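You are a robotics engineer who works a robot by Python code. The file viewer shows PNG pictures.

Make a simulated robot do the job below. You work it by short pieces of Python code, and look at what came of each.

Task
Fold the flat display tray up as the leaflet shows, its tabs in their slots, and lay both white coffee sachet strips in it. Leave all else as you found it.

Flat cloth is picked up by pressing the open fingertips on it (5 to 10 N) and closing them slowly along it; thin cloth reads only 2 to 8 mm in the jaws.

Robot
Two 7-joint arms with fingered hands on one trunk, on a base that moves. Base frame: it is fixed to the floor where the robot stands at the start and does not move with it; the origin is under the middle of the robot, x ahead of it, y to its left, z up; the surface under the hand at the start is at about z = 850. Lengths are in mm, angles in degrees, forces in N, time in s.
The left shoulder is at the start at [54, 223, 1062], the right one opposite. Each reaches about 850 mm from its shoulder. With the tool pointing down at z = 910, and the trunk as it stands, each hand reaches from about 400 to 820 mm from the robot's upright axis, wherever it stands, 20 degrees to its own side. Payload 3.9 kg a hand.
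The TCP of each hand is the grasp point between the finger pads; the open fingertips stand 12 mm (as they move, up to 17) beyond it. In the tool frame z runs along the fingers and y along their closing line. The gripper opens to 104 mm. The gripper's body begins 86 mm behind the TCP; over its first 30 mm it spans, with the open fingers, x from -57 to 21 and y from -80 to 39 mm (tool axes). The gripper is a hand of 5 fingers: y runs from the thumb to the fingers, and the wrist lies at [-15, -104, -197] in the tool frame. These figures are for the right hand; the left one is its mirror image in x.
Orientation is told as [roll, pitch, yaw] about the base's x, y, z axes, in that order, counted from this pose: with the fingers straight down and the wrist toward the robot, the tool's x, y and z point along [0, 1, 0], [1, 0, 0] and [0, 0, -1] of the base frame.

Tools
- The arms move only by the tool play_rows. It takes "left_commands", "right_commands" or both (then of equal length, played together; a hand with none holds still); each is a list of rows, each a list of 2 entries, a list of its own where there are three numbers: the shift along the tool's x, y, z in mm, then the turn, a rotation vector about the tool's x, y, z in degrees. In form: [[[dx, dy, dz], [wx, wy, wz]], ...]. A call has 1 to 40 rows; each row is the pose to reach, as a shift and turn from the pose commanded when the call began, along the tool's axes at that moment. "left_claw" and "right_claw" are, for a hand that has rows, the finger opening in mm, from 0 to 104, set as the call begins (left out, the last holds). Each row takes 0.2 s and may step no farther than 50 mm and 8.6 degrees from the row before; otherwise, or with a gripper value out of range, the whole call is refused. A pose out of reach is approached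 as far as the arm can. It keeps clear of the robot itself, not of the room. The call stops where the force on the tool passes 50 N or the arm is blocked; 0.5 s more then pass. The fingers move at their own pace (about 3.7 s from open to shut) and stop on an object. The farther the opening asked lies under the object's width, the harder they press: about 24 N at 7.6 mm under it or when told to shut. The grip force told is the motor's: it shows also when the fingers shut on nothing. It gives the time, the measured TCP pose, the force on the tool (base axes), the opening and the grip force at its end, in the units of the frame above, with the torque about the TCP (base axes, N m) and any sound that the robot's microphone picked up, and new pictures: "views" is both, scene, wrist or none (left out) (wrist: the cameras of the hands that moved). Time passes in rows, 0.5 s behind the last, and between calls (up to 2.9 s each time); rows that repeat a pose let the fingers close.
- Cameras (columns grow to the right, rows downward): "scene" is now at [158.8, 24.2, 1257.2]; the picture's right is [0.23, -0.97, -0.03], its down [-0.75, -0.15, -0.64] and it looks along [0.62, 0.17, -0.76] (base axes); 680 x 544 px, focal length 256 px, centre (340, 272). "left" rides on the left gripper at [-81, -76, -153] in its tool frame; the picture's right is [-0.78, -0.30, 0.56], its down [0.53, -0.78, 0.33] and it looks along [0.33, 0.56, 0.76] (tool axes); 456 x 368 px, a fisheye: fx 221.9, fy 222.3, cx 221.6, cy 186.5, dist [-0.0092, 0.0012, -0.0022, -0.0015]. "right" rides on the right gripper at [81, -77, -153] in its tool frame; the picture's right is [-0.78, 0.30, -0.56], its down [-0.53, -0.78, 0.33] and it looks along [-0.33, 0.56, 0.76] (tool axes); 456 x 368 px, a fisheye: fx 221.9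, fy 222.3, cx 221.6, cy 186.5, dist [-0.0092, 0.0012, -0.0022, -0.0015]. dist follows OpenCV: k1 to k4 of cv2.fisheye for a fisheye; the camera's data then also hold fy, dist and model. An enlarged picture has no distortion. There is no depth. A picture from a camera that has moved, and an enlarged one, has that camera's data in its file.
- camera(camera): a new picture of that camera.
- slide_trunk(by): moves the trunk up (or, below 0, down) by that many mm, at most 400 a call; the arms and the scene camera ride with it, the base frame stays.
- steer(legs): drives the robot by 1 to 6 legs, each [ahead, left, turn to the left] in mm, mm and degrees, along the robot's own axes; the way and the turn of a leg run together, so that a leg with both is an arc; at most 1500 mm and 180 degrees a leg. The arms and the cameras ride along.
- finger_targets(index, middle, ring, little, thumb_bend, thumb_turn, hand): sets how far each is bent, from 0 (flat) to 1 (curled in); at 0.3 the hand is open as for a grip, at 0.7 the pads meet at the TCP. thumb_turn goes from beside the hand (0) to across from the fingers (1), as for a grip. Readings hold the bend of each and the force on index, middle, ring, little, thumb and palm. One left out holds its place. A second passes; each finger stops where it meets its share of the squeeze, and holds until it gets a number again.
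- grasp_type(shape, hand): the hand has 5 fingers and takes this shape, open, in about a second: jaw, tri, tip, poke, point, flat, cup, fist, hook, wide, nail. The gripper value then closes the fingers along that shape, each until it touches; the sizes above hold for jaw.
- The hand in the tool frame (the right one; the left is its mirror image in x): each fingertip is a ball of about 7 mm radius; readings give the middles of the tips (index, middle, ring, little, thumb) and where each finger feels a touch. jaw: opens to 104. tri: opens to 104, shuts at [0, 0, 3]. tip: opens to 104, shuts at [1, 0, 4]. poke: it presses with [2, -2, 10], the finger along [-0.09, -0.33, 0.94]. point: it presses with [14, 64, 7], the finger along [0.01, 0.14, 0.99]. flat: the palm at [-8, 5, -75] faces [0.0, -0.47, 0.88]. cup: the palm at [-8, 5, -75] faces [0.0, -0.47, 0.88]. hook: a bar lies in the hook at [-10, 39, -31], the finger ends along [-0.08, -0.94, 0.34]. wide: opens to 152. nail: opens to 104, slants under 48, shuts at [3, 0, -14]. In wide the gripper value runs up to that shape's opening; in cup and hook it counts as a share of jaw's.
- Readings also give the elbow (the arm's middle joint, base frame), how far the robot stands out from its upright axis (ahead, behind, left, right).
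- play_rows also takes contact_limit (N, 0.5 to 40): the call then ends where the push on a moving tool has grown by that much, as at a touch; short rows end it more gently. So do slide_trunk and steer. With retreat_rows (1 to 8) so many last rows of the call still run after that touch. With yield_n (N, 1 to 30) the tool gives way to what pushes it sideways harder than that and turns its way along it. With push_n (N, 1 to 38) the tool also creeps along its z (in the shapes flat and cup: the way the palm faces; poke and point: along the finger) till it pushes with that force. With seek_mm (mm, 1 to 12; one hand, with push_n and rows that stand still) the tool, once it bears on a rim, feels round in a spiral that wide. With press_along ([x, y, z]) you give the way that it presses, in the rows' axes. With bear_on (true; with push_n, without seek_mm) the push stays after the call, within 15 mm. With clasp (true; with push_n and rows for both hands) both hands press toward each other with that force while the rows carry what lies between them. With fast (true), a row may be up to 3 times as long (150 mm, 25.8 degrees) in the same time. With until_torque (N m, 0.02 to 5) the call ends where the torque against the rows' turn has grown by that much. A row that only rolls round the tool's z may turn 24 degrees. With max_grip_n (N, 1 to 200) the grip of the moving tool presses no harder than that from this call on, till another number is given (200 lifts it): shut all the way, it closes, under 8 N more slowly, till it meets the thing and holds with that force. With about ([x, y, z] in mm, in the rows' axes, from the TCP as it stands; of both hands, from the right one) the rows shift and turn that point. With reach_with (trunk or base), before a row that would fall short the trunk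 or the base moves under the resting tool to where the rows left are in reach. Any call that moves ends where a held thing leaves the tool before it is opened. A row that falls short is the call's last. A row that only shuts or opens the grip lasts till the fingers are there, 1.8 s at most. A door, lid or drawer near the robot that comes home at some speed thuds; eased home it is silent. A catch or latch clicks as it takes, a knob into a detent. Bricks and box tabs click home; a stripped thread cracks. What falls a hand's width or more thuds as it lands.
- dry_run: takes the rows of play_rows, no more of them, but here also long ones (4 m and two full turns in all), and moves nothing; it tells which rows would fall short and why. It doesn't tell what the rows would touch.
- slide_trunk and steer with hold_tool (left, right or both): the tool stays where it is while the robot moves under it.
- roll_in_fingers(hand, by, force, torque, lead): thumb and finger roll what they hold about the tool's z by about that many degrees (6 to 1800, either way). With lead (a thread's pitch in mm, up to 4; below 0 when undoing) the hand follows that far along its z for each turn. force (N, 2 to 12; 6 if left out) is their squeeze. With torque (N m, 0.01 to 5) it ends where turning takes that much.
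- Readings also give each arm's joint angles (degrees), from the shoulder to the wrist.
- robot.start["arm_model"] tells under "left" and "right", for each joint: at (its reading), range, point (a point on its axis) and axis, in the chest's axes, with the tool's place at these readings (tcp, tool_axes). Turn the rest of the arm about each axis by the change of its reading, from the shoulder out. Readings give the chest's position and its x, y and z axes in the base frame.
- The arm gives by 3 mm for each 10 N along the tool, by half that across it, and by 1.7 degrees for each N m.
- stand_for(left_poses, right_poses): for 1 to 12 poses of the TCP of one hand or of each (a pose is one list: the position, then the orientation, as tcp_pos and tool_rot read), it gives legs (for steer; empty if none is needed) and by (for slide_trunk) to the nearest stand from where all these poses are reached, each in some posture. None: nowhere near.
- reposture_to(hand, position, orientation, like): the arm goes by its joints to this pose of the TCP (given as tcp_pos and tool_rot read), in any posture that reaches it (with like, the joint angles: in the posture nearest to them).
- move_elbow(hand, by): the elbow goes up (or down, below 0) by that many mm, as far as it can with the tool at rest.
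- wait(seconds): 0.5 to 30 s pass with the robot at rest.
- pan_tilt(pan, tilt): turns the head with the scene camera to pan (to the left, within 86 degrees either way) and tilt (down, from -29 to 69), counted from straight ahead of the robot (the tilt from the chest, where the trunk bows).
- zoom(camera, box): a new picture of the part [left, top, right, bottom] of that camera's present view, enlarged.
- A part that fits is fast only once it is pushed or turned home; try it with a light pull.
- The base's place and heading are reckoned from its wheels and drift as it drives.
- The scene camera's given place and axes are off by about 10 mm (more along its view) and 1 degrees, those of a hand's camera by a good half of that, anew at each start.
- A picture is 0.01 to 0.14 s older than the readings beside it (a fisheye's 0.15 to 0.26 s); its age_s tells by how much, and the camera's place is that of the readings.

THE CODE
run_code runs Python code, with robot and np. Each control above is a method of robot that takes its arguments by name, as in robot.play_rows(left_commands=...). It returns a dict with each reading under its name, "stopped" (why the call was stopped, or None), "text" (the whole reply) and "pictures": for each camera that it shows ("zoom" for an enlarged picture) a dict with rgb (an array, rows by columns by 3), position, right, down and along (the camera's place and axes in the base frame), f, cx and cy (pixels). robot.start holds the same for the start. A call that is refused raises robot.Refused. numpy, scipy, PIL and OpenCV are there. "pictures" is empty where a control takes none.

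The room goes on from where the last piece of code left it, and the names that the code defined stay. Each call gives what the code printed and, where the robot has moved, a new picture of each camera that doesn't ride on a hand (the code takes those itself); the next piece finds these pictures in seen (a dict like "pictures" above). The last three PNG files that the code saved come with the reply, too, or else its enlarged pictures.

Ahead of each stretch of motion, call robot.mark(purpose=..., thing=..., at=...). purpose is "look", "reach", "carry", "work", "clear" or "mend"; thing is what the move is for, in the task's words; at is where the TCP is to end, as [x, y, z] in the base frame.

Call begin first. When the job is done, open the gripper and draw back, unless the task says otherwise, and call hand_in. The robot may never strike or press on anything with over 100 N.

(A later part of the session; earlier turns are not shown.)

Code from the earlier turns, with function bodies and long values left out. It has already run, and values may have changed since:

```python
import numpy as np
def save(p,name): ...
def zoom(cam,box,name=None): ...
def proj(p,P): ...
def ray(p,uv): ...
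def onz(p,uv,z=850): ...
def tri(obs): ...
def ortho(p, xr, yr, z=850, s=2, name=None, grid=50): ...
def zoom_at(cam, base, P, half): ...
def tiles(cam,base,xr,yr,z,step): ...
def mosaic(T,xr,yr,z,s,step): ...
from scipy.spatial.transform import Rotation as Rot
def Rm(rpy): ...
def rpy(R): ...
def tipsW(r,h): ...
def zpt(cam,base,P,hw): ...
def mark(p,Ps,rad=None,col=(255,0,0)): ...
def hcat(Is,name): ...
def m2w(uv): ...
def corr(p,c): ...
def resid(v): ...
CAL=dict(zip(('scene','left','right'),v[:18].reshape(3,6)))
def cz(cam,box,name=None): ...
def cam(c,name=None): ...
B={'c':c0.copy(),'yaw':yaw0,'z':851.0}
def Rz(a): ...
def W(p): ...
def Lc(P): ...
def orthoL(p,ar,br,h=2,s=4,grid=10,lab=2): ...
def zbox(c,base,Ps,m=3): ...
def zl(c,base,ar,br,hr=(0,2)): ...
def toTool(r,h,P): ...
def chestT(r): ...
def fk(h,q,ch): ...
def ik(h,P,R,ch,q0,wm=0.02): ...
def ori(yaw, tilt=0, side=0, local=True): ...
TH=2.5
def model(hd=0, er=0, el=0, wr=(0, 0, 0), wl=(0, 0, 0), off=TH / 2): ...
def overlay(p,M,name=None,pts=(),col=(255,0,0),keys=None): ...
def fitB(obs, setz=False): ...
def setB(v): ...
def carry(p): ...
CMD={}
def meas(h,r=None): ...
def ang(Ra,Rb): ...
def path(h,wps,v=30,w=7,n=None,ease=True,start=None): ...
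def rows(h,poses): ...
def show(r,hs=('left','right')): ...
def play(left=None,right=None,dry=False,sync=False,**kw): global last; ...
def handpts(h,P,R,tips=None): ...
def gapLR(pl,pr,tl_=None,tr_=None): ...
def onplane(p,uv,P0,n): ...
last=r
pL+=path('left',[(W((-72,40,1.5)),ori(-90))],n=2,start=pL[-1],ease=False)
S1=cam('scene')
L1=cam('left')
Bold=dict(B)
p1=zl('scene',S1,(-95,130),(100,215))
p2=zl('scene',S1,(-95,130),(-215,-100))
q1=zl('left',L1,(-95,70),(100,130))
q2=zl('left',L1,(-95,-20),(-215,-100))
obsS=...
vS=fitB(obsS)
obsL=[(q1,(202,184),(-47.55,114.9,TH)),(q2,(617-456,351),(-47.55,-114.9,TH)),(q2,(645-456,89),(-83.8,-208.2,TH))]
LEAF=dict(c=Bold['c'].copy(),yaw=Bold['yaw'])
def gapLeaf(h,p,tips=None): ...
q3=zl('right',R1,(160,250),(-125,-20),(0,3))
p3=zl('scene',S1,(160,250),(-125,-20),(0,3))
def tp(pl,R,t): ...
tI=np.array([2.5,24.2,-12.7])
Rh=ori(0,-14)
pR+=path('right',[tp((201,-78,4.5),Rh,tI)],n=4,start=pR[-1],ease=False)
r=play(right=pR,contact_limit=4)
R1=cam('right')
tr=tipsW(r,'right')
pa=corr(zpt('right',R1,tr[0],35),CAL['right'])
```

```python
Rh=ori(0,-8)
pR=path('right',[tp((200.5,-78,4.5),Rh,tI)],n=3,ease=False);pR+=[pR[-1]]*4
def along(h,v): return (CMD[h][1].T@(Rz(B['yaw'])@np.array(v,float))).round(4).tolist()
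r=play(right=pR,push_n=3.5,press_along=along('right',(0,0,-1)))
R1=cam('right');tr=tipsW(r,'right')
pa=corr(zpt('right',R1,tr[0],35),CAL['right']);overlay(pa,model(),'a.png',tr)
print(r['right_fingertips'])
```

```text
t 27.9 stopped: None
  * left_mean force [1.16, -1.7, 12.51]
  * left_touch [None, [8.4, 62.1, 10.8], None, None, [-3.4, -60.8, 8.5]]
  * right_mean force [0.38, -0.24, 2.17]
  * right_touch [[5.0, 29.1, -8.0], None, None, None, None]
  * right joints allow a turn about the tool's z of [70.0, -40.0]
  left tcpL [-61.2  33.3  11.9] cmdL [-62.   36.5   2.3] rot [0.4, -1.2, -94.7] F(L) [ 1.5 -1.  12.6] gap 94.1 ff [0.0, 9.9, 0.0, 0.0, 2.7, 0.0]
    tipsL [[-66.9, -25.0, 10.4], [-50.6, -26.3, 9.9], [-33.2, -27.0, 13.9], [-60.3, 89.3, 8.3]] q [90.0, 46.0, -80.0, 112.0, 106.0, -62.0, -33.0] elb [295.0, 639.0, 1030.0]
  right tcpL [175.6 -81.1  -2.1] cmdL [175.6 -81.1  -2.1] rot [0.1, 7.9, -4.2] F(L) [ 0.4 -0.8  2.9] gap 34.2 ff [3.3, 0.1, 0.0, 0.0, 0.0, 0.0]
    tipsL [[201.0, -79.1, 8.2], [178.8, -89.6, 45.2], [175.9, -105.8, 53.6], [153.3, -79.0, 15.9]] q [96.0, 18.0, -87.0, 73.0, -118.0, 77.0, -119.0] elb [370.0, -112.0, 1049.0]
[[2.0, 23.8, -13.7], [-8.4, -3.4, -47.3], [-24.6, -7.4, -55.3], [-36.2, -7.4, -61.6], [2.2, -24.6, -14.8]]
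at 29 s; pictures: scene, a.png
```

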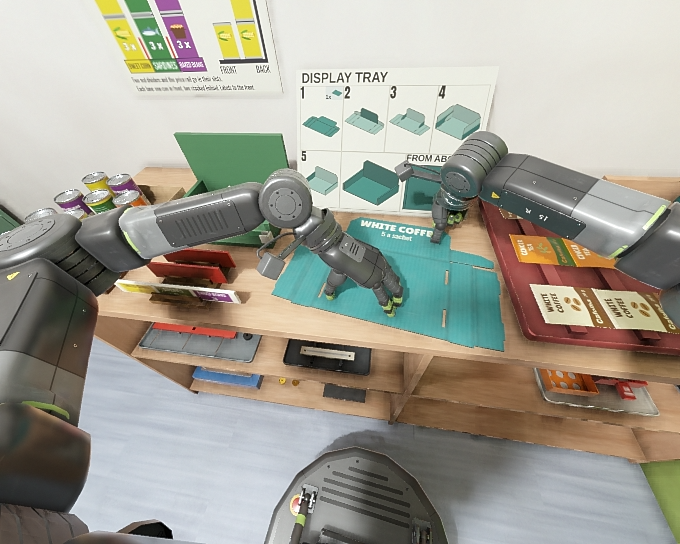

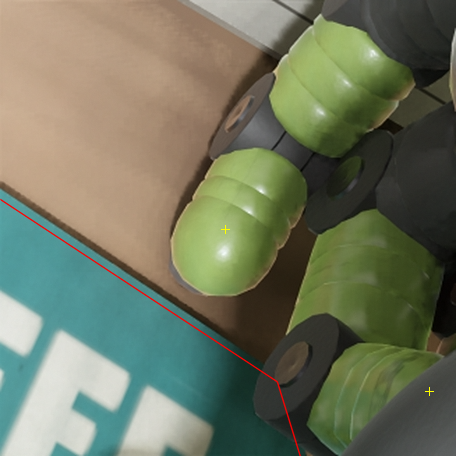

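```python
def shift(h,d,n,R=None,hold=0):
    P,R0_=CMD[h];ps=path(h,[(P+Rz(B['yaw'])@np.array(d,float),R0_ if R is None else R)],n=n,ease=False);return ps+[ps[-1]]*hold
robot.mark(purpose='work',thing='back wall of the display tray',at=W((60,-80,100)).round().tolist())
r=play(right=shift('right',(-9,0,0),6,hold=2),push_n=3.5,press_along=along('right',(0,0,-1)))
R1=cam('right');tr=tipsW(r,'right')
pa=corr(zpt('right',R1,tr[0],35),CAL['right']);overlay(pa,model(),'a.png',tr)
print(r['right_fingertips'])
```

```text
t 30.7 stopped: None
  * left_mean force [0.35, -1.27, 13.54]
  * left_touch [None, [9.5, 62.1, 11.9], None, None, [-2.9, -61.1, 9.6]]
  * right_mean force [4.64, 0.08, 3.94]
  * right_touch [[1.0, 23.0, -7.4], None, None, None, None]
  * right joints allow a turn about the tool's z of [70.0, -40.0]
  left tcpL [-61.   33.5  12.1] cmdL [-62.   36.5   2.3] rot [0.4, -1.3, -94.7] F(L) [-0.4 -2.  14. ] gap 94.1 ff [0.0, 10.9, 0.1, 0.0, 2.7, 0.0]
    tipsL [[-66.7, -24.8, 10.7], [-50.4, -26.1, 10.2], [-33.0, -26.7, 14.2], [-62.0, 89.1, 9.0]] q [90.0, 46.0, -80.0, 112.0, 106.0, -62.0, -33.0] elb [295.0, 639.0, 1030.0]
  right tcpL [167.4 -80.7  -1.6] cmdL [167.4 -80.7  -1.6] rot [0.1, 7.8, -4.3] F(L) [6.1 1.1 4.1] gap 36.1 ff [7.8, 0.0, 0.0, 0.0, 0.0, 0.1]
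    tipsL [[195.3, -79.4, 7.8], [170.5, -89.2, 45.7], [167.7, -105.4, 54.2], [145.1, -78.6, 16.4]] q [96.0, 19.0, -87.0, 75.0, -118.0, 77.0, -117.0] elb [370.0, -116.0, 1048.0]
[[1.3, 26.3, -13.1], [-8.4, -3.4, -47.3], [-24.6, -7.4, -55.3], [-36.2, -7.4, -61.6], [2.2, -24.6, -14.8]]
at 31 s; pictures: scene, a.png
```

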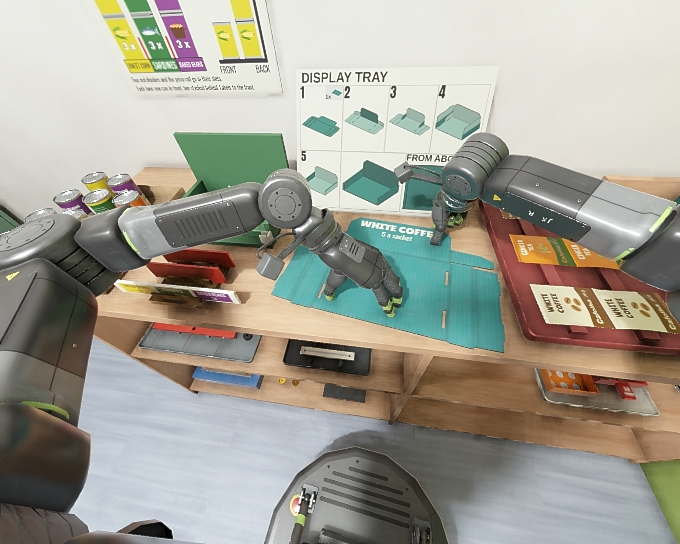

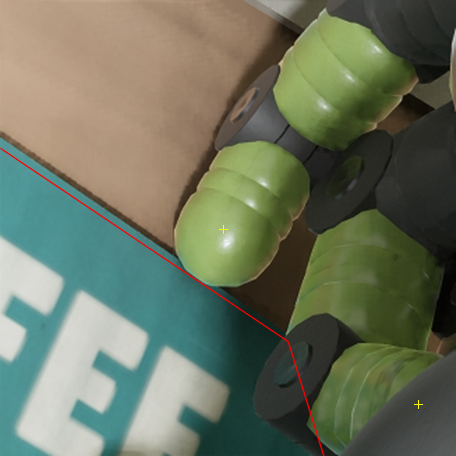

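```python
P0h,R0h=CMD['right']
def hdpose(th,dr=0,up=2):
    t=np.radians(th);d=np.array([(101+dr)*np.cos(t)-101,0,(101+dr)*np.sin(t)+up])
    return (P0h+Rz(B['yaw'])@d,R0h)
r=play(right=[hdpose(t) for t in(1,3,6,9,12,14,14)])
R1=cam('right');tr=tipsW(r,'right');S1=cam('scene')
pa=corr(zpt('right',R1,tr[0],35),CAL['right']);hcat([overlay(pa,model(14),None,tr),overlay(R1,model(14))],'a.png')
overlay(zl('scene',S1,(60,200),(-215,0),(0,30)),model(14),'b.png')
print(r['right_fingertips'])
```

```text
t 36.0 stopped: None
  * left_touch [None, [9.1, 61.8, 11.2], None, None, [-3.9, -61.9, 7.8]]
  * right joints allow a turn about the tool's z of [70.0, -40.0]
  left tcpL [-62.6  34.1  12.6] cmdL [-62.   36.5   2.3] rot [0.2, -1.3, -95.1] F(L) [-2.9 -1.  14.3] gap 93.8 ff [0.0, 9.5, 0.0, 0.0, 4.6, 0.0]
    tipsL [[-68.7, -24.2, 11.2], [-52.5, -25.6, 10.7], [-35.1, -26.4, 14.6], [-61.1, 89.8, 10.6]] q [90.0, 46.0, -80.0, 112.0, 106.0, -63.0, -33.0] elb [295.0, 639.0, 1030.0]
  right tcpL [162.9 -81.9  22.4] cmdL [164.4 -80.7  24.8] rot [0.0, 8.1, -4.1] F(L) [0.5 0.2 0.3] gap 33.6 ff [0.0, 0.0, 0.1, 0.1, 0.0, 0.0]
    tipsL [[189.4, -80.0, 32.0], [166.3, -90.3, 69.7], [163.5, -106.5, 78.2], [140.6, -79.8, 40.5]] q [99.0, 19.0, -86.0, 76.0, -116.0, 80.0, -118.0] elb [366.0, -118.0, 1062.0]
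[[1.8, 24.9, -13.2], [-8.4, -3.4, -47.3], [-24.6, -7.4, -55.3], [-36.2, -7.4, -61.6], [2.2, -24.6, -14.8]]
at 37 s; pictures: scene, a.png, b.png
```

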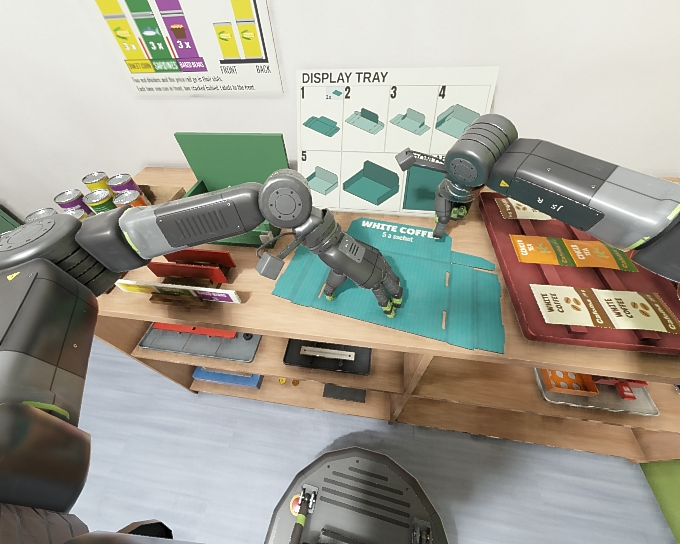

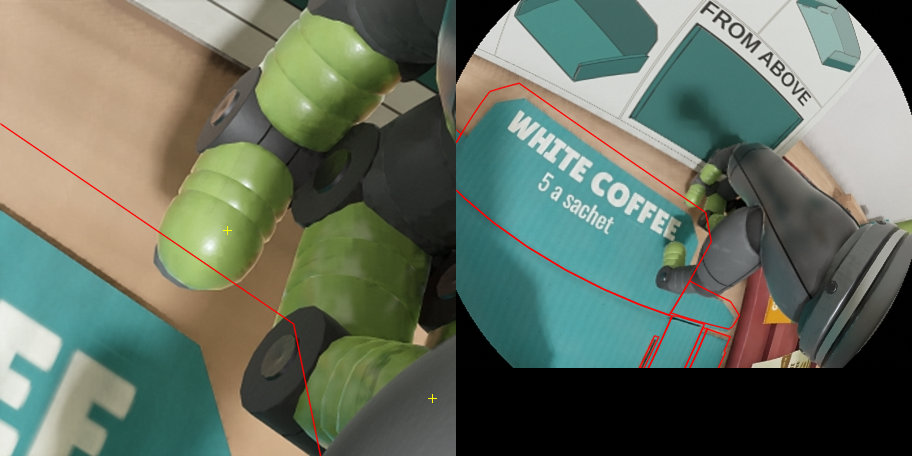

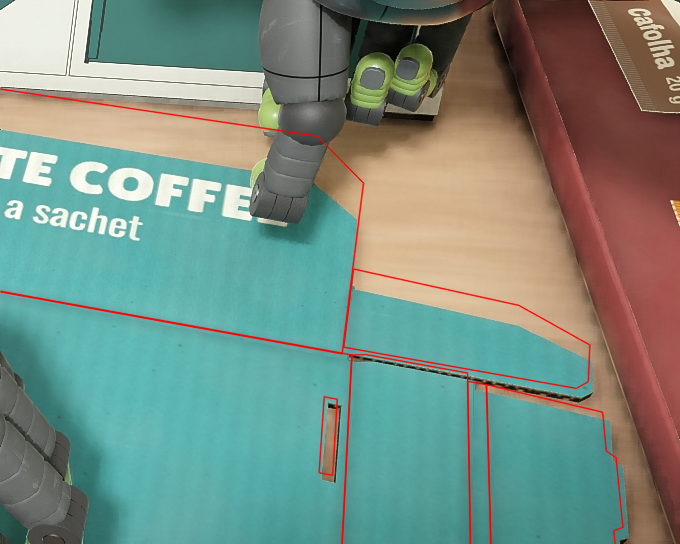

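```python
tl=tipsW(last,'left');L1=cam('left')
def zp(c,base,P,hw): return corr(zpt(c,base,P,hw),CAL[c])
a=zp('scene',S1,(tl[0]+tl[1])/2+[0,0,6],18);b=zp('scene',S1,tl[4]+[0,0,4],14)
hcat([overlay(a,{},None,tl),overlay(b,{},None,tl)],'a.png')
c=zp('right',R1,tr[0],16);d=zp('right',R1,tr[4],18);e=zp('left',L1,tl[4],18)
hcat([overlay(c,{}),overlay(d,{}),overlay(e,{})],'b.png')
p1=zl('scene',S1,(-95,0),(100,215));p2=zl('scene',S1,(-95,130),(-215,-100))
hcat([overlay(p1,model()),overlay(p2,model())],'c.png')
```

```text
at 41 s; pictures: a.png, b.png, c.png
```

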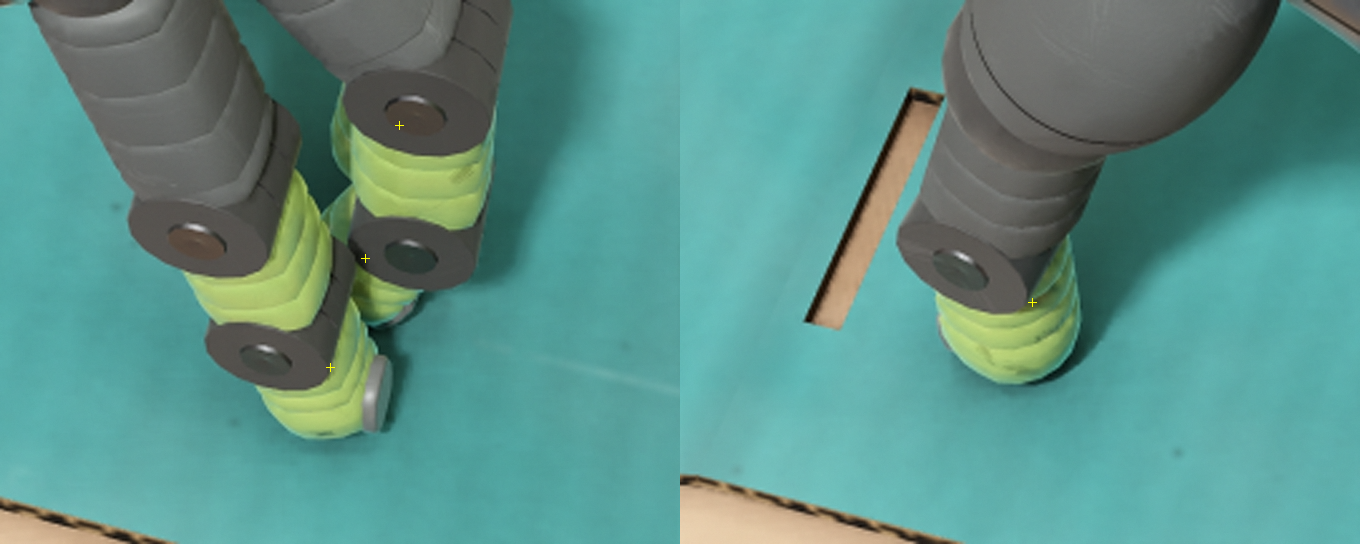

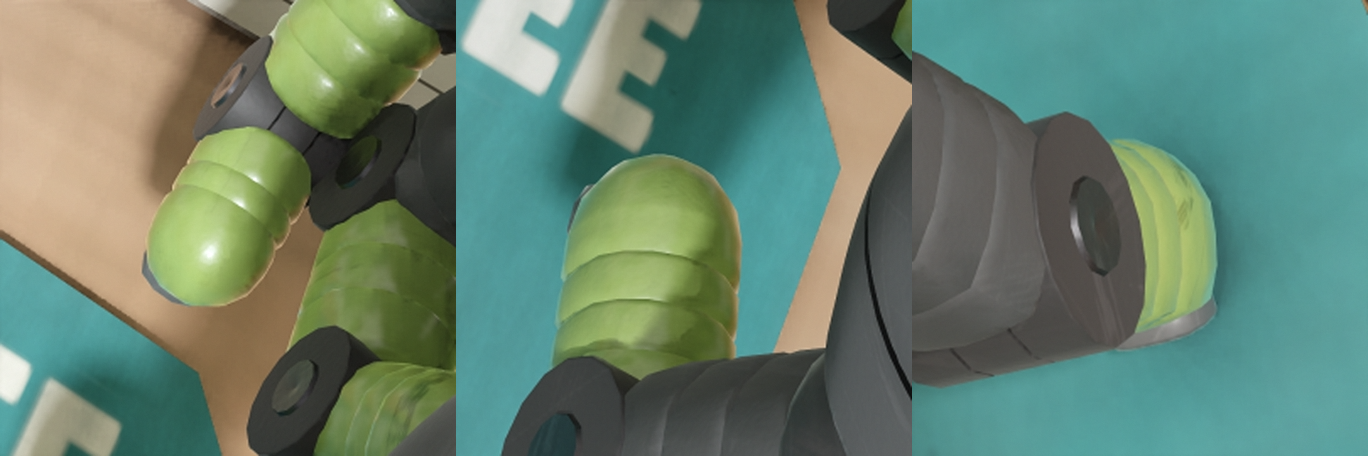

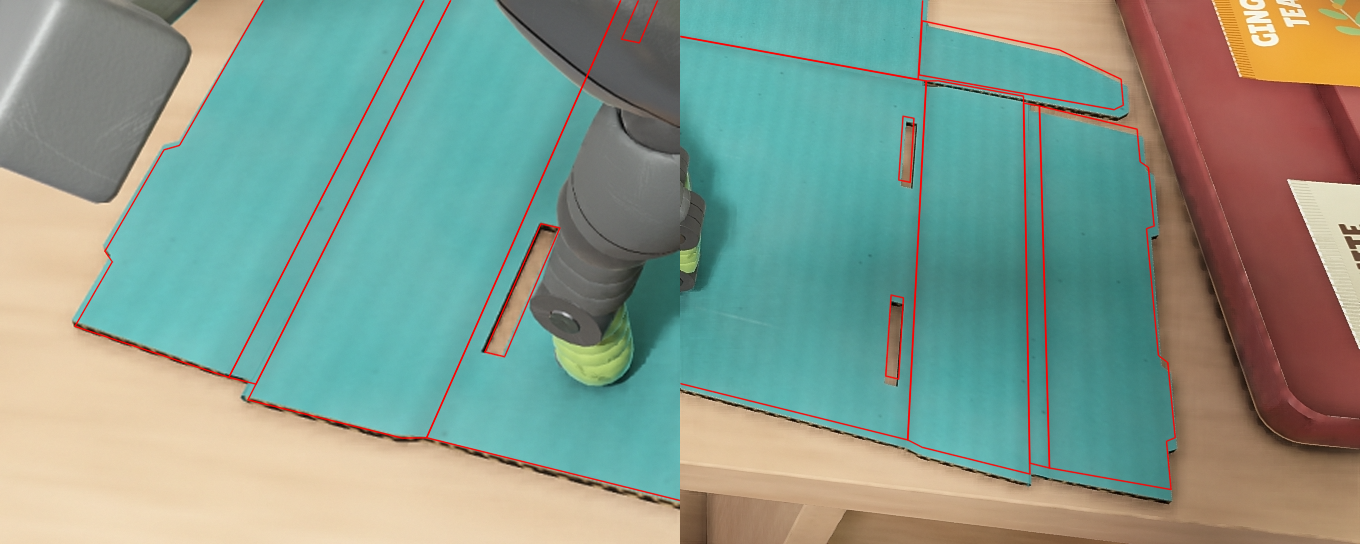

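```python
obsS=[(p1,(520,291),(-47.55,114.9,TH)),(p2,(909-680,155),(47.55,-114.9,TH)),(p2,(894.5-680,344),(-47.55,-114.9,TH)),(p1,(72,322),(-83.8,208.2,TH)),(p2,(1170-680,500),(-83.8,-208.2,TH))]
vS=fitB(obsS);setB(vS)
e1=zl('scene',S1,(-140,-70),(-220,-120));e2=zl('scene',S1,(-185,-115),(100,200))
hcat([orthoL(e2,(-185,-115),(100,200),0,6,10,1),orthoL(e1,(-140,-70),(-220,-120),0,6,10,1)],'a.png')
e3=zl('left',L1,(-170,-70),(0,130));orthoL(e3,(-170,-70),(0,130),1.5,6,10,1).save('b.png')
```

```text
fit [471.85 227.68  -5.1  850.2 ] rms 0.21385675028331824
at 44 s; pictures: a.png, b.png
```

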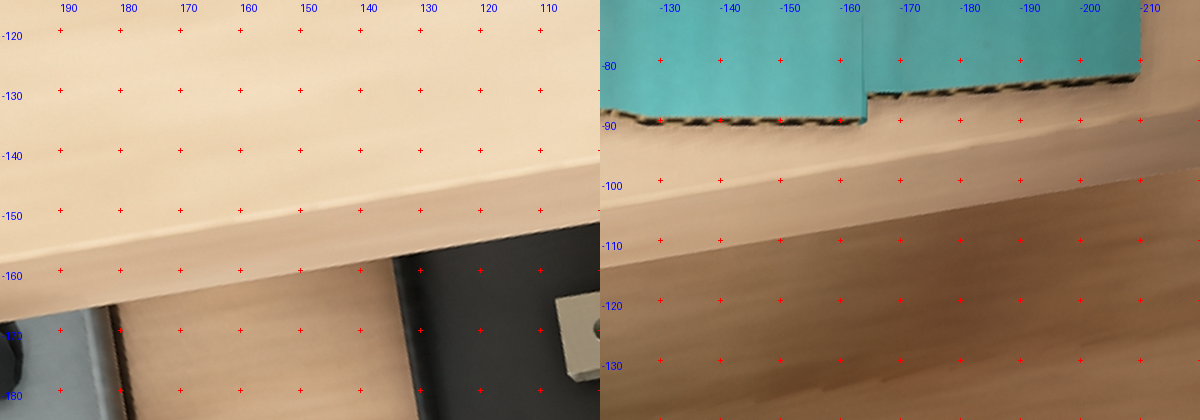

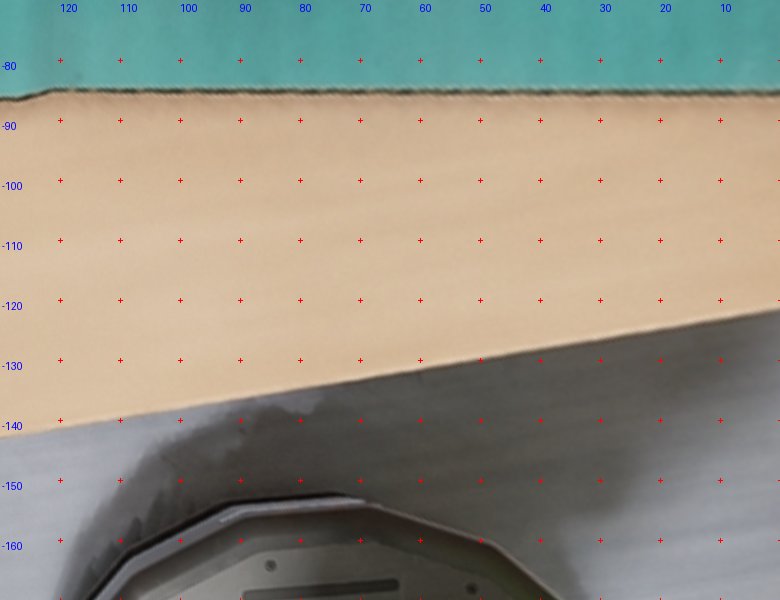

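```python
TE={'p':W((-125.2,0,0)),'yaw':B['yaw']+9.6}
OFF={'left':np.array([4.3,-2,1.]),'right':np.array([1.,-1,0.])}
def tp(h,pl,R,t=(0,0,0)): return (W(np.array(pl,float)+OFF[h])-R@np.asarray(t,float),R)
tTo=np.array([0,-59,2.])
Rl=ori(-47)
goal=tp('left',(-80,86,24),Rl,tTo)
robot.mark(purpose='reach',thing='floor of the display tray',at=goal[0].round().tolist())
P,R=CMD['left']
pL=path('left',[(P+[0,0,20],R),goal],v=12,w=7.5)
print(len(pL),[round(gapLR(p,CMD['right'])) for p in pL])
r=play(left=pL)
r=robot.grasp_type(shape='nail',hand='left');last=r;show(r,['left']);print(r['left_fingertips'])
L1=cam('left');S1=cam('scene');tl=tipsW(r,'left')
q1=zl('left',L1,(-95,-20),(60,130),(0,30));q2=zl('left',L1,(-95,-20),(-215,-100))
hcat([overlay(q,model(),None,tl) for q in(q1,q2)],'a.png')
overlay(zl('scene',S1,(-95,20),(-20,130),(0,30)),model(),'b.png',tl)
```

```text
11 [109, 105, 101, 102, 102, 100, 99, 98, 97, 96, 96]
t 47.0 stopped: None
  * left joints allow a turn about the tool's z of [190.0, -140.0]
  left tcpL [-35.   40.4  30.9] cmdL [-35.5  40.9  27. ] rot [-0.4, 0.0, -52.2] F(L) [ 0.5 -0.8  0.5] gap 99.2 ff [0.1, 0.0, 0.0, 0.0, 0.1, 0.1]
    tipsL [[0.7, -6.0, 28.2], [13.5, 4.2, 27.5], [26.7, 15.6, 31.2], [-76.2, 84.4, 28.6]] q [97.0, 48.0, -85.0, 123.0, 76.0, -60.0, 27.0] elb [285.0, 652.0, 1059.0]
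  right tcpL [166.9 -79.5  22. ] cmdL [167.4 -78.4  24.8] rot [0.0, 8.2, -4.1] F(L) [ 0.1 -0.4 -0.8] gap 33.6 ff [0.1, 0.0, 0.1, 0.0, 0.0, 0.0]
    tipsL [[193.4, -77.2, 31.5], [170.4, -87.8, 69.3], [167.9, -104.1, 77.8], [144.6, -77.7, 40.2]] q [98.0, 19.0, -86.0, 76.0, -117.0, 80.0, -118.0] elb [368.0, -115.0, 1065.0]
t 47.9 stopped: None
  left tcpL [-35.2  40.5  31.1] cmdL [-35.5  40.9  27. ] rot [-0.3, 0.0, -52.2] F(L) [-0.6 -0.5 -0.3] gap 103.2 ff [0.1, 0.1, 0.0, 0.0, 0.0, 0.0]
    tipsL [[3.8, -2.1, 28.2], [-30.7, 49.2, 72.8], [-20.8, 61.8, 84.3], [-76.2, 83.6, 30.5]] q [97.0, 48.0, -85.0, 123.0, 76.0, -60.0, 26.0] elb [285.0, 652.0, 1059.0]
[[-0.4, 57.7, 2.9], [9.0, -3.4, -41.7], [24.8, -5.9, -53.3], [35.1, -8.8, -56.8], [-0.7, -59.5, 0.6]]
at 48 s; pictures: scene, a.png, b.png
```

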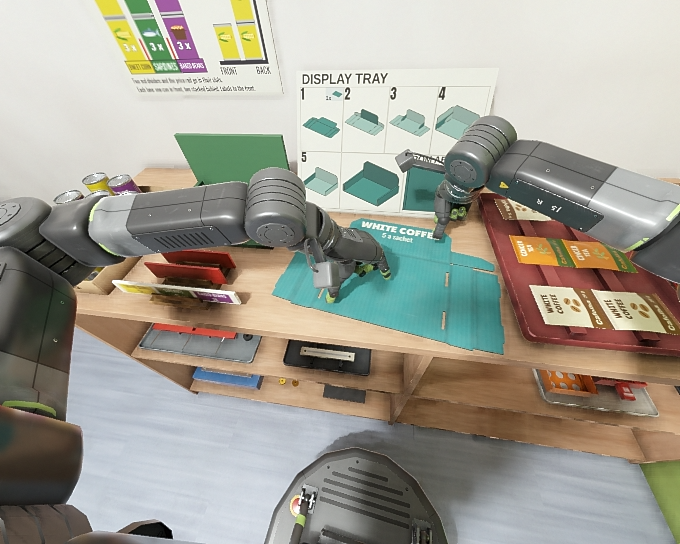

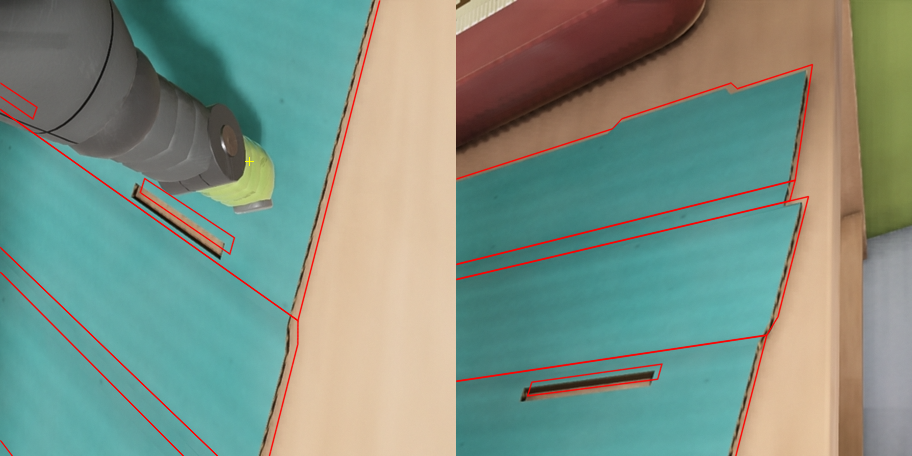

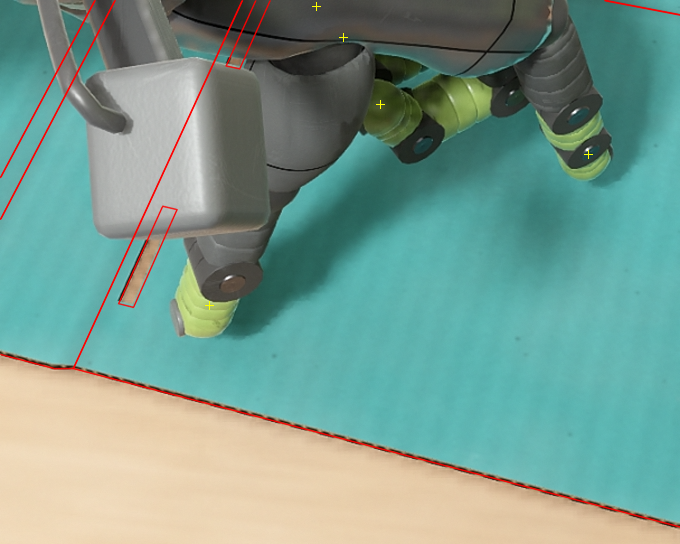

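```python
Bn=dict(c=(TE['p']+Rz(TE['yaw'])@[60,-21,0])[:2],yaw=TE['yaw'],z=B['z']);print(Bn)
robot.mark(purpose='work',thing='flat display tray',at=[372,262,862])
pL=shift('left',(0,0,-23),5,hold=1)
r=play(left=pL,contact_limit=14)
ff=r['left_finger forces']
if ff[0]+ff[4]>5 and min(ff[0],ff[4])>1.5:
    P,R=CMD['left'];pl=Lc(P);Rrel=Rz(-B['yaw'])@R
    Bold=dict(B);B.update(Bn)
    pL=path('left',[(W(pl+[-1.5,0,0]),Rz(B['yaw'])@Rrel)],n=11)
    Rh=ori(0,-28)
    pR=path('right',[tp('right',(199,-80,33),Rh,tI)],n=11)
    g=[round(gapLR(a,b)) for a,b in zip(pL,pR)];gl=[round(gapLeaf('right',p)) for p in pR];print(g,gl)
    assert min(g)>15 and min(gl)>3
    r=play(left=pL,right=pR)
    S1=cam('scene');overlay(zl('scene',S1,(-100,200),(-220,220)),model(),'a.png')
```

```text
{'c': array([408.61, 222.58]), 'yaw': np.float64(4.502136500939578), 'z': 850.2}
t 49.3 stopped: None
  * left_touch [[0.1, 59.0, 8.4], None, None, None, [-1.0, -60.7, 6.7]]
  * left joints allow a turn about the tool's z of [190.0, -140.0]
  left tcpL [-35.4  40.2   9.6] cmdL [-35.5  40.9   4. ] rot [-0.2, -0.1, -52.3] F(L) [-0.9  0.1  5.8] gap 104.0 ff [2.2, 0.0, 0.0, 0.1, 3.7, 0.1]
    tipsL [[4.6, -3.6, 7.6], [-31.1, 49.6, 56.6], [-21.1, 62.4, 65.3], [-75.3, 84.4, 8.4]] q [95.0, 48.0, -86.0, 123.0, 72.0, -58.0, 27.0] elb [288.0, 650.0, 1046.0]
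  right tcpL [165.4 -78.2  22.2] cmdL [167.4 -78.4  24.8] rot [0.0, 8.1, -4.1] F(L) [-0.3  0.4 -0.4] gap 33.6 ff [0.0, 0.1, 0.0, 0.1, 0.0, 0.1]
    tipsL [[191.9, -75.9, 31.8], [168.9, -86.5, 69.5], [166.3, -102.8, 78.0], [143.1, -76.4, 40.3]] q [98.0, 19.0, -86.0, 76.0, -117.0, 80.0, -118.0] elb [368.0, -115.0, 1065.0]
[113, 117, 124, 132, 139, 147, 155, 160, 162, 164, 164] [16, 18, 21, 24, 28, 31, 35, 38, 42, 44, 45]
t 52.0 stopped: None
  * left_touch [[0.3, 58.2, 7.6], None, None, None, [-1.6, -59.7, 6.8]]
  * left joints allow a turn about the tool's z of [230.0, -110.0]
  * right joints allow a turn about the tool's z of [60.0, -30.0]
  left tcpL [-35.3  41.1  10.8] cmdL [-37.   40.9   4. ] rot [0.2, -0.1, -42.4] F(L) [1.9 0.1 6.3] gap 97.1 ff [2.3, 0.0, 0.0, 0.1, 3.8, 0.0]
    tipsL [[4.0, -1.7, 8.7], [-31.3, 50.3, 57.8], [-21.5, 63.1, 66.7], [-76.8, 84.2, 9.7]] q [95.0, 47.0, -86.0, 140.0, 59.0, -69.0, 55.0] elb [293.0, 645.0, 1048.0]
  right tcpL [171.  -83.2  30.2] cmdL [172.7 -83.5  33.1] rot [-0.2, 28.0, 4.2] F(L) [-0.8  0.4  0.4] gap 33.6 ff [0.0, 0.1, 0.0, 0.1, 0.0, 0.0]
    tipsL [[199.2, -81.5, 30.2], [190.2, -91.5, 73.6], [190.3, -107.7, 82.6], [156.2, -80.8, 54.8]] q [99.0, 12.0, -82.0, 63.0, -100.0, 91.0, -135.0] elb [380.0, -79.0, 1069.0]
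at 53 s; pictures: scene, a.png
```

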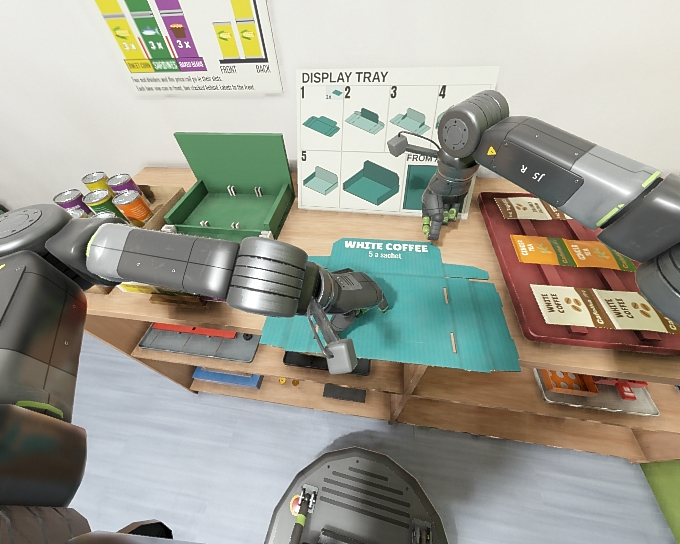

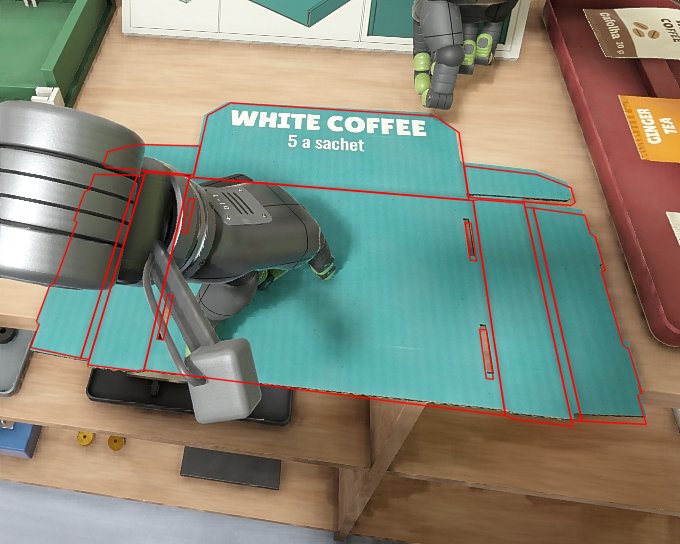

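```python
R1=cam('right')
q3=zl('right',R1,(150,215),(-125,-20),(0,3));orthoL(q3,(150,215),(-125,-20),2.5,6,10,1).save('c.png')
LH=CMD['left'];P,R=LH
Pt=P+R@tTo
Rr=R@Rot.from_rotvec(np.radians([-7,0,0])).as_matrix()@Rot.from_rotvec(np.radians([0,-7,0])).as_matrix()
rock=(Pt+[0,0,-3.0]-Rr@tTo,Rr)
print(Lc(rock[0]+Rr@[0,58,2])-Lc(P+R@[0,58,2]), (rock[0]+Rr@[15,-104,-197])-(P+R@[15,-104,-197]))
pL=path('left',[rock],n=5)
play(left=pL,dry=True)
```

```text
[-0.59  0.64 11.26] [ -1.03  33.68 -13.25]
every row is in reach
left fingertips at the last pose, as now bent (base frame): [[411.0, 221.0, 867.0], [371.0, 278.0, 906.0], [379.0, 293.0, 912.0], [387.0, 303.0, 917.0], [325.0, 298.0, 854.0]]
at 55 s; pictures: scene, c.png
```

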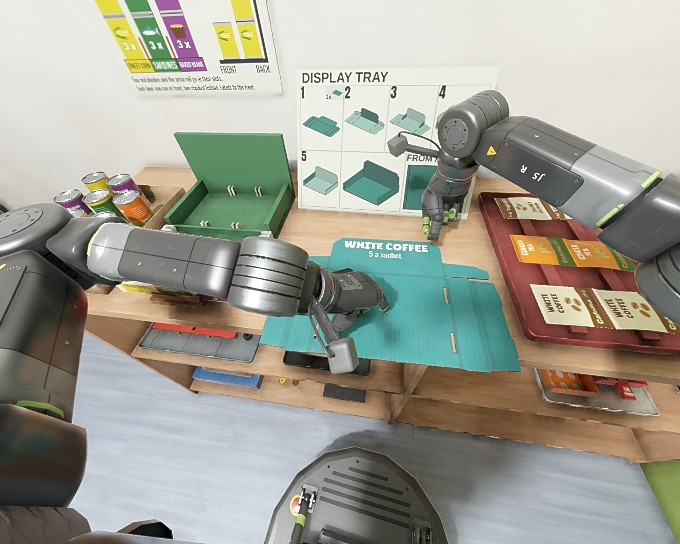

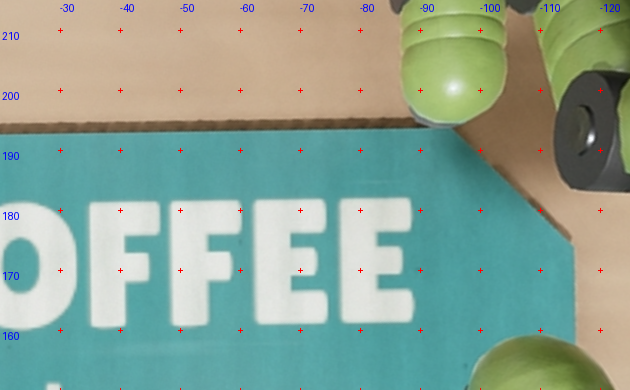

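```python
B['c']=W((2.3,3.2,0))[:2];B['yaw']+=0.5
robot.mark(purpose='work',thing='back wall of the display tray',at=rock[0].round().tolist())
r=play(left=pL,right=shift('right',(5,0,0),2))
S1=cam('scene');R1=cam('right');tr=tipsW(r,'right')
def tipped(M,t,a0=-62.5):
    Ry=Rot.from_euler('y',-t,degrees=True).as_matrix();o=np.array([a0,0,0])
    return {k:(v-o)@Ry.T+o for k,v in M.items()}
overlay(zl('scene',S1,(-100,200),(-220,120),(0,50)),tipped(model(),10),'a.png')
hcat([overlay(zp('right',R1,tr[0],60),tipped(model(),10),None,tr),overlay(R1,tipped(model(),10))],'b.png')
```

```text
t 57.1 stopped: None
  * left_touch [[-0.5, 57.5, 8.9], None, None, None, [5.8, -62.4, 8.2]]
  * left joints allow a turn about the tool's z of [220.0, -10.0]
  * right joints allow a turn about the tool's z of [60.0, -30.0]
  left tcpL [-38.8  39.1  14.5] cmdL [-39.2  38.7   8.2] rot [-6.9, -6.5, -42.5] F(L) [-3.2  0.9  8.4] gap 87.9 ff [1.1, 0.0, 0.0, 0.1, 6.3, 0.1]
    tipsL [[-2.3, -4.9, 19.4], [-33.9, 55.8, 59.3], [-23.7, 69.7, 65.8], [-79.1, 80.8, 7.5]] q [90.0, 55.0, -84.0, 141.0, 57.0, -58.0, 53.0] elb [259.0, 673.0, 1034.0]
  right tcpL [174.4 -88.4  29.8] cmdL [174.6 -88.2  33.1] rot [-0.3, 28.0, 4.2] F(L) [ 0.5 -0.8  0.1] gap 33.6 ff [0.0, 0.0, 0.1, 0.0, 0.0, 0.0]
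    tipsL [[202.6, -86.9, 29.8], [193.5, -96.8, 73.2], [193.6, -113.0, 82.2], [159.7, -85.9, 54.4]] q [100.0, 12.0, -82.0, 61.0, -100.0, 91.0, -136.0] elb [378.0, -73.0, 1068.0]
at 58 s; pictures: scene, a.png, b.png
```

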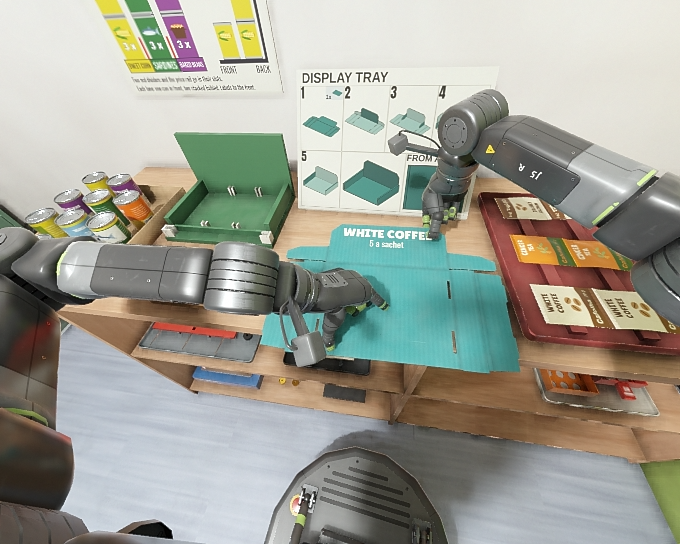

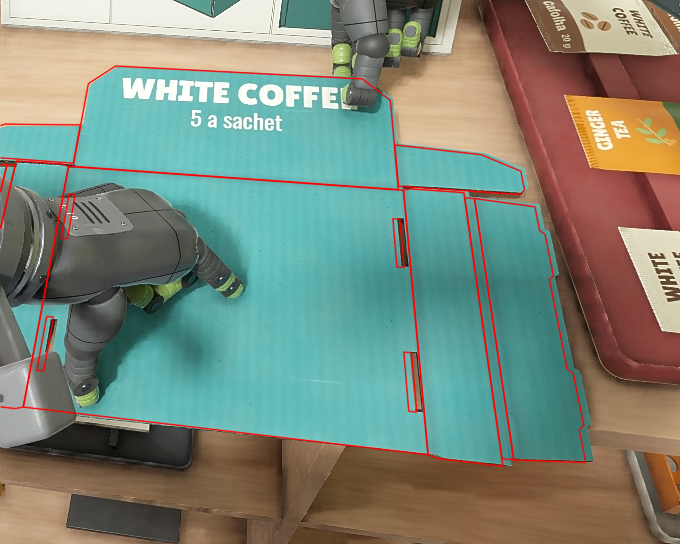

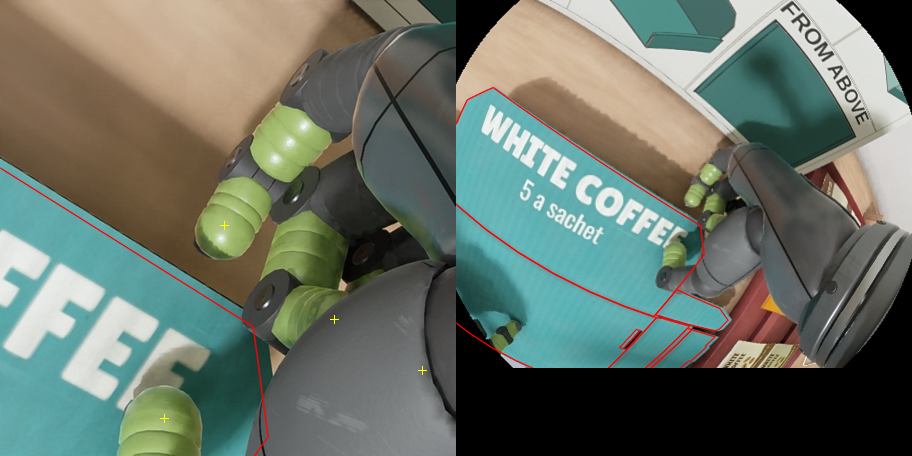

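```python
OFF['right']=np.array([1.5,-1,2.5])
def hdp(th,r_=90,n=8.25,b=-84,R=None):
    t=np.radians(th);return tp('right',(89.7+r_*np.cos(t)+n*np.sin(t),b,1.25+r_*np.sin(t)-n*np.cos(t)),Rh if R is None else R,tI)
Rh=CMD['right'][1]
pR=path('right',[tp('right',(179,-84,29),Rh,tI)],n=4)
pR+=path('right',[hdp(25),hdp(35)],n=7,start=pR[-1])
P,R=LH;Rf=R@Rot.from_rotvec(np.radians([3.0,0,0])).as_matrix()
flat=(P+R@tTo+[0,0,0.5]-Rf@tTo,Rf)
pL=[CMD['left']]*4+path('left',[flat],n=6)
r=play(left=pL,right=pR+[pR[-1]]*2)
S1=cam('scene');R1=cam('right');tr=tipsW(r,'right')
overlay(zl('scene',S1,(-100,200),(-220,120),(0,50)),model(35),'a.png')
hcat([overlay(zp('right',R1,tr[0],60),model(35),None,tr),overlay(R1,model(35))],'b.png')
```

```text
t 63.4 stopped: None
  * left_mean force [-0.69, 0.51, 13.3]
  * left_touch [[-2.8, 61.2, 7.6], None, None, None, None]
  * right_mean force [2.33, -1.83, -2.58]
  * right_touch [[1.4, 20.6, -15.9], [-11.4, 21.1, -22.7], None, None, None]
  * left joints allow a turn about the tool's z of [220.0, -110.0]
  * right joints allow a turn about the tool's z of [70.0, -30.0]
  left tcpL [-38.3  34.4  10.5] cmdL [-38.9  38.    1.4] rot [0.1, 0.8, -42.5] F(L) [ 0.2 -2.1 14. ] gap 89.9 ff [13.1, 0.0, 0.1, 0.0, 0.0, 0.0]
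    tipsL [[-1.3, -6.9, 6.9], [-33.7, 43.0, 57.6], [-23.6, 55.7, 66.4], [-77.9, 78.3, 10.4]] q [95.0, 46.0, -86.0, 138.0, 60.0, -70.0, 54.0] elb [295.0, 640.0, 1046.0]
  right tcpL [141.9 -88.1  41.7] cmdL [142.3 -87.3  48.8] rot [-0.3, 28.3, 4.0] F(L) [ 3.2 -1.1 -3. ] gap 33.9 ff [7.1, 4.7, 0.0, 0.0, 0.0, 0.1]
    tipsL [[170.1, -86.7, 41.5], [161.2, -96.5, 85.0], [161.2, -112.7, 94.0], [127.3, -85.5, 66.4]] q [100.0, 16.0, -82.0, 72.0, -98.0, 93.0, -129.0] elb [375.0, -97.0, 1073.0]
at 65 s; pictures: scene, a.png, b.png
```

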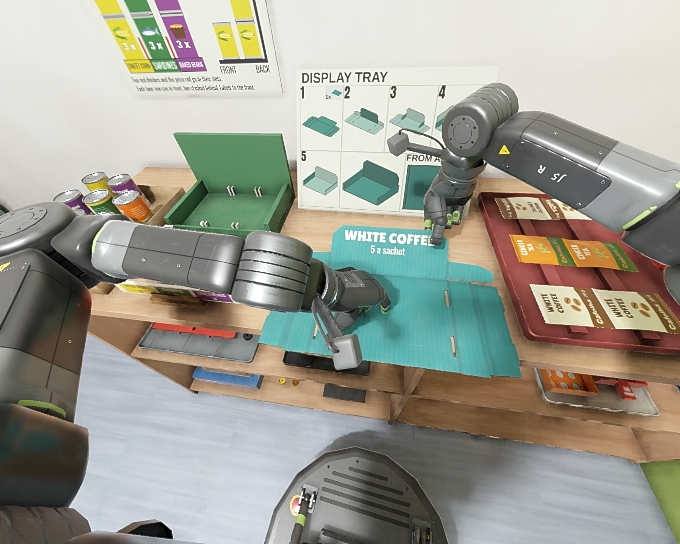

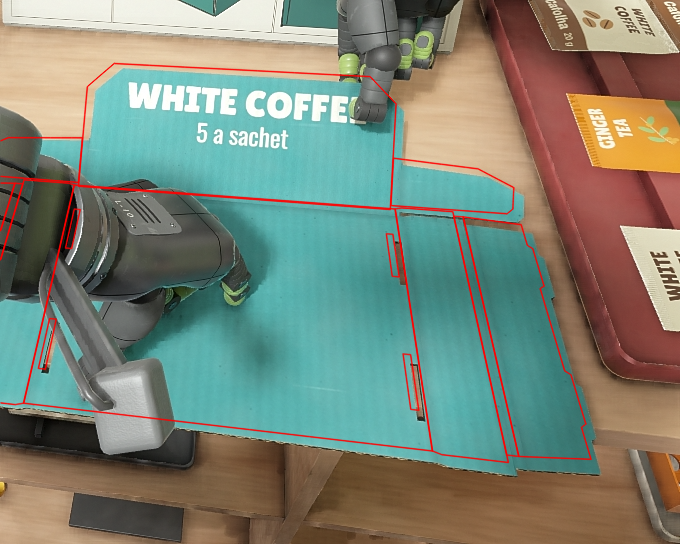

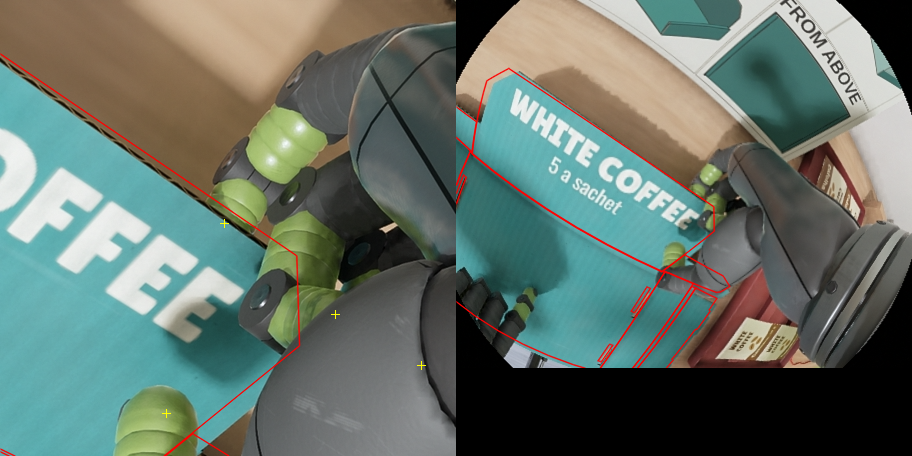

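```python
pz=zl('scene',S1,(-100,200),(-220,120),(0,50))
vS=fitB([(pz,(399,263),(47.55,-114.9,TH)),(pz,(419,392),(-47.55,-114.9,TH)),(pz,(49,346),(-47.55,114.9,TH)),(pz,(598,473),(-83.8,-208.2,TH))]);setB(vS)
P,R=CMD['left'];Rf=R@Rot.from_rotvec(np.radians([-1.3,0,0])).as_matrix()
pL=path('left',[(P+R@tTo+[0,0,-4]-Rf@tTo,Rf)],n=2,ease=False)
wp=[hdp(40,92,R=ori(0,-20)),hdp(50,91,R=ori(0,-12)),hdp(62,90,R=ori(0,-6)),hdp(75,89,R=ori(0,-2)),hdp(90,88,R=ori(0,0)),hdp(102,87,R=ori(0,0)),hdp(115,86,R=ori(0,0))]
pR=[CMD['right']]+path('right',wp,n=15)
print([round(gapLR(pL[-1],p)) for p in pR])
r=play(left=pL,right=pR+[pR[-1]]*2)
S1=cam('scene');R1=cam('right');tr=tipsW(r,'right')
overlay(zl('scene',S1,(-100,130),(-220,120),(0,100)),model(114,off=0),'a.png')
hcat([overlay(zp('right',R1,tr[0],60),model(114),None,tr),overlay(R1,model(114))],'b.png')
```

```text
fit [406.64 222.43   4.04 850.2 ] rms 0.5935976383292053
[144, 143, 142, 141, 137, 134, 130, 121, 108, 93, 82, 73, 66, 61, 59, 58]
t 71.1 stopped: None
  * left_mean force [-1.9, -3.11, 15.51]
  * left_touch [[-2.7, 60.2, 7.6], None, None, None, [-3.0, -60.6, 7.7]]
  * right_mean force [1.2, 0.81, 2.09]
  * right_touch [None, [-9.4, 10.5, -23.3], None, None, None]
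  * left joints allow a turn about the tool's z of [170.0, -110.0]
  * right joints allow a turn about the tool's z of [300.0, -60.0]
  left tcpL [-35.3  36.8  11.2] cmdL [-35.3  40.5  -1.3] rot [0.0, -0.1, -43.2] F(L) [-1.5 -3.3 16.4] gap 86.3 ff [12.9, 0.0, 0.0, 0.1, 2.9, 0.0]
    tipsL [[1.7, -3.9, 8.3], [-31.2, 46.0, 58.2], [-21.2, 58.8, 67.0], [-73.4, 78.8, 10.1]] q [95.0, 47.0, -87.0, 139.0, 59.0, -69.0, 54.0] elb [296.0, 643.0, 1046.0]
  right tcpL [ 37.3 -89.1  70.4] cmdL [ 38.1 -87.5  72.5] rot [-0.2, 0.2, 4.2] F(L) [1.2 0.8 1.9] gap 32.3 ff [0.0, 2.0, 0.1, 0.0, 0.0, 0.0]
    tipsL [[60.8, -87.2, 83.2], [34.3, -98.0, 118.2], [30.1, -113.5, 125.8], [12.7, -86.9, 85.3]] q [103.0, 32.0, -83.0, 124.0, -119.0, 94.0, -95.0] elb [341.0, -187.0, 1085.0]
at 72 s; pictures: scene, a.png, b.png
```

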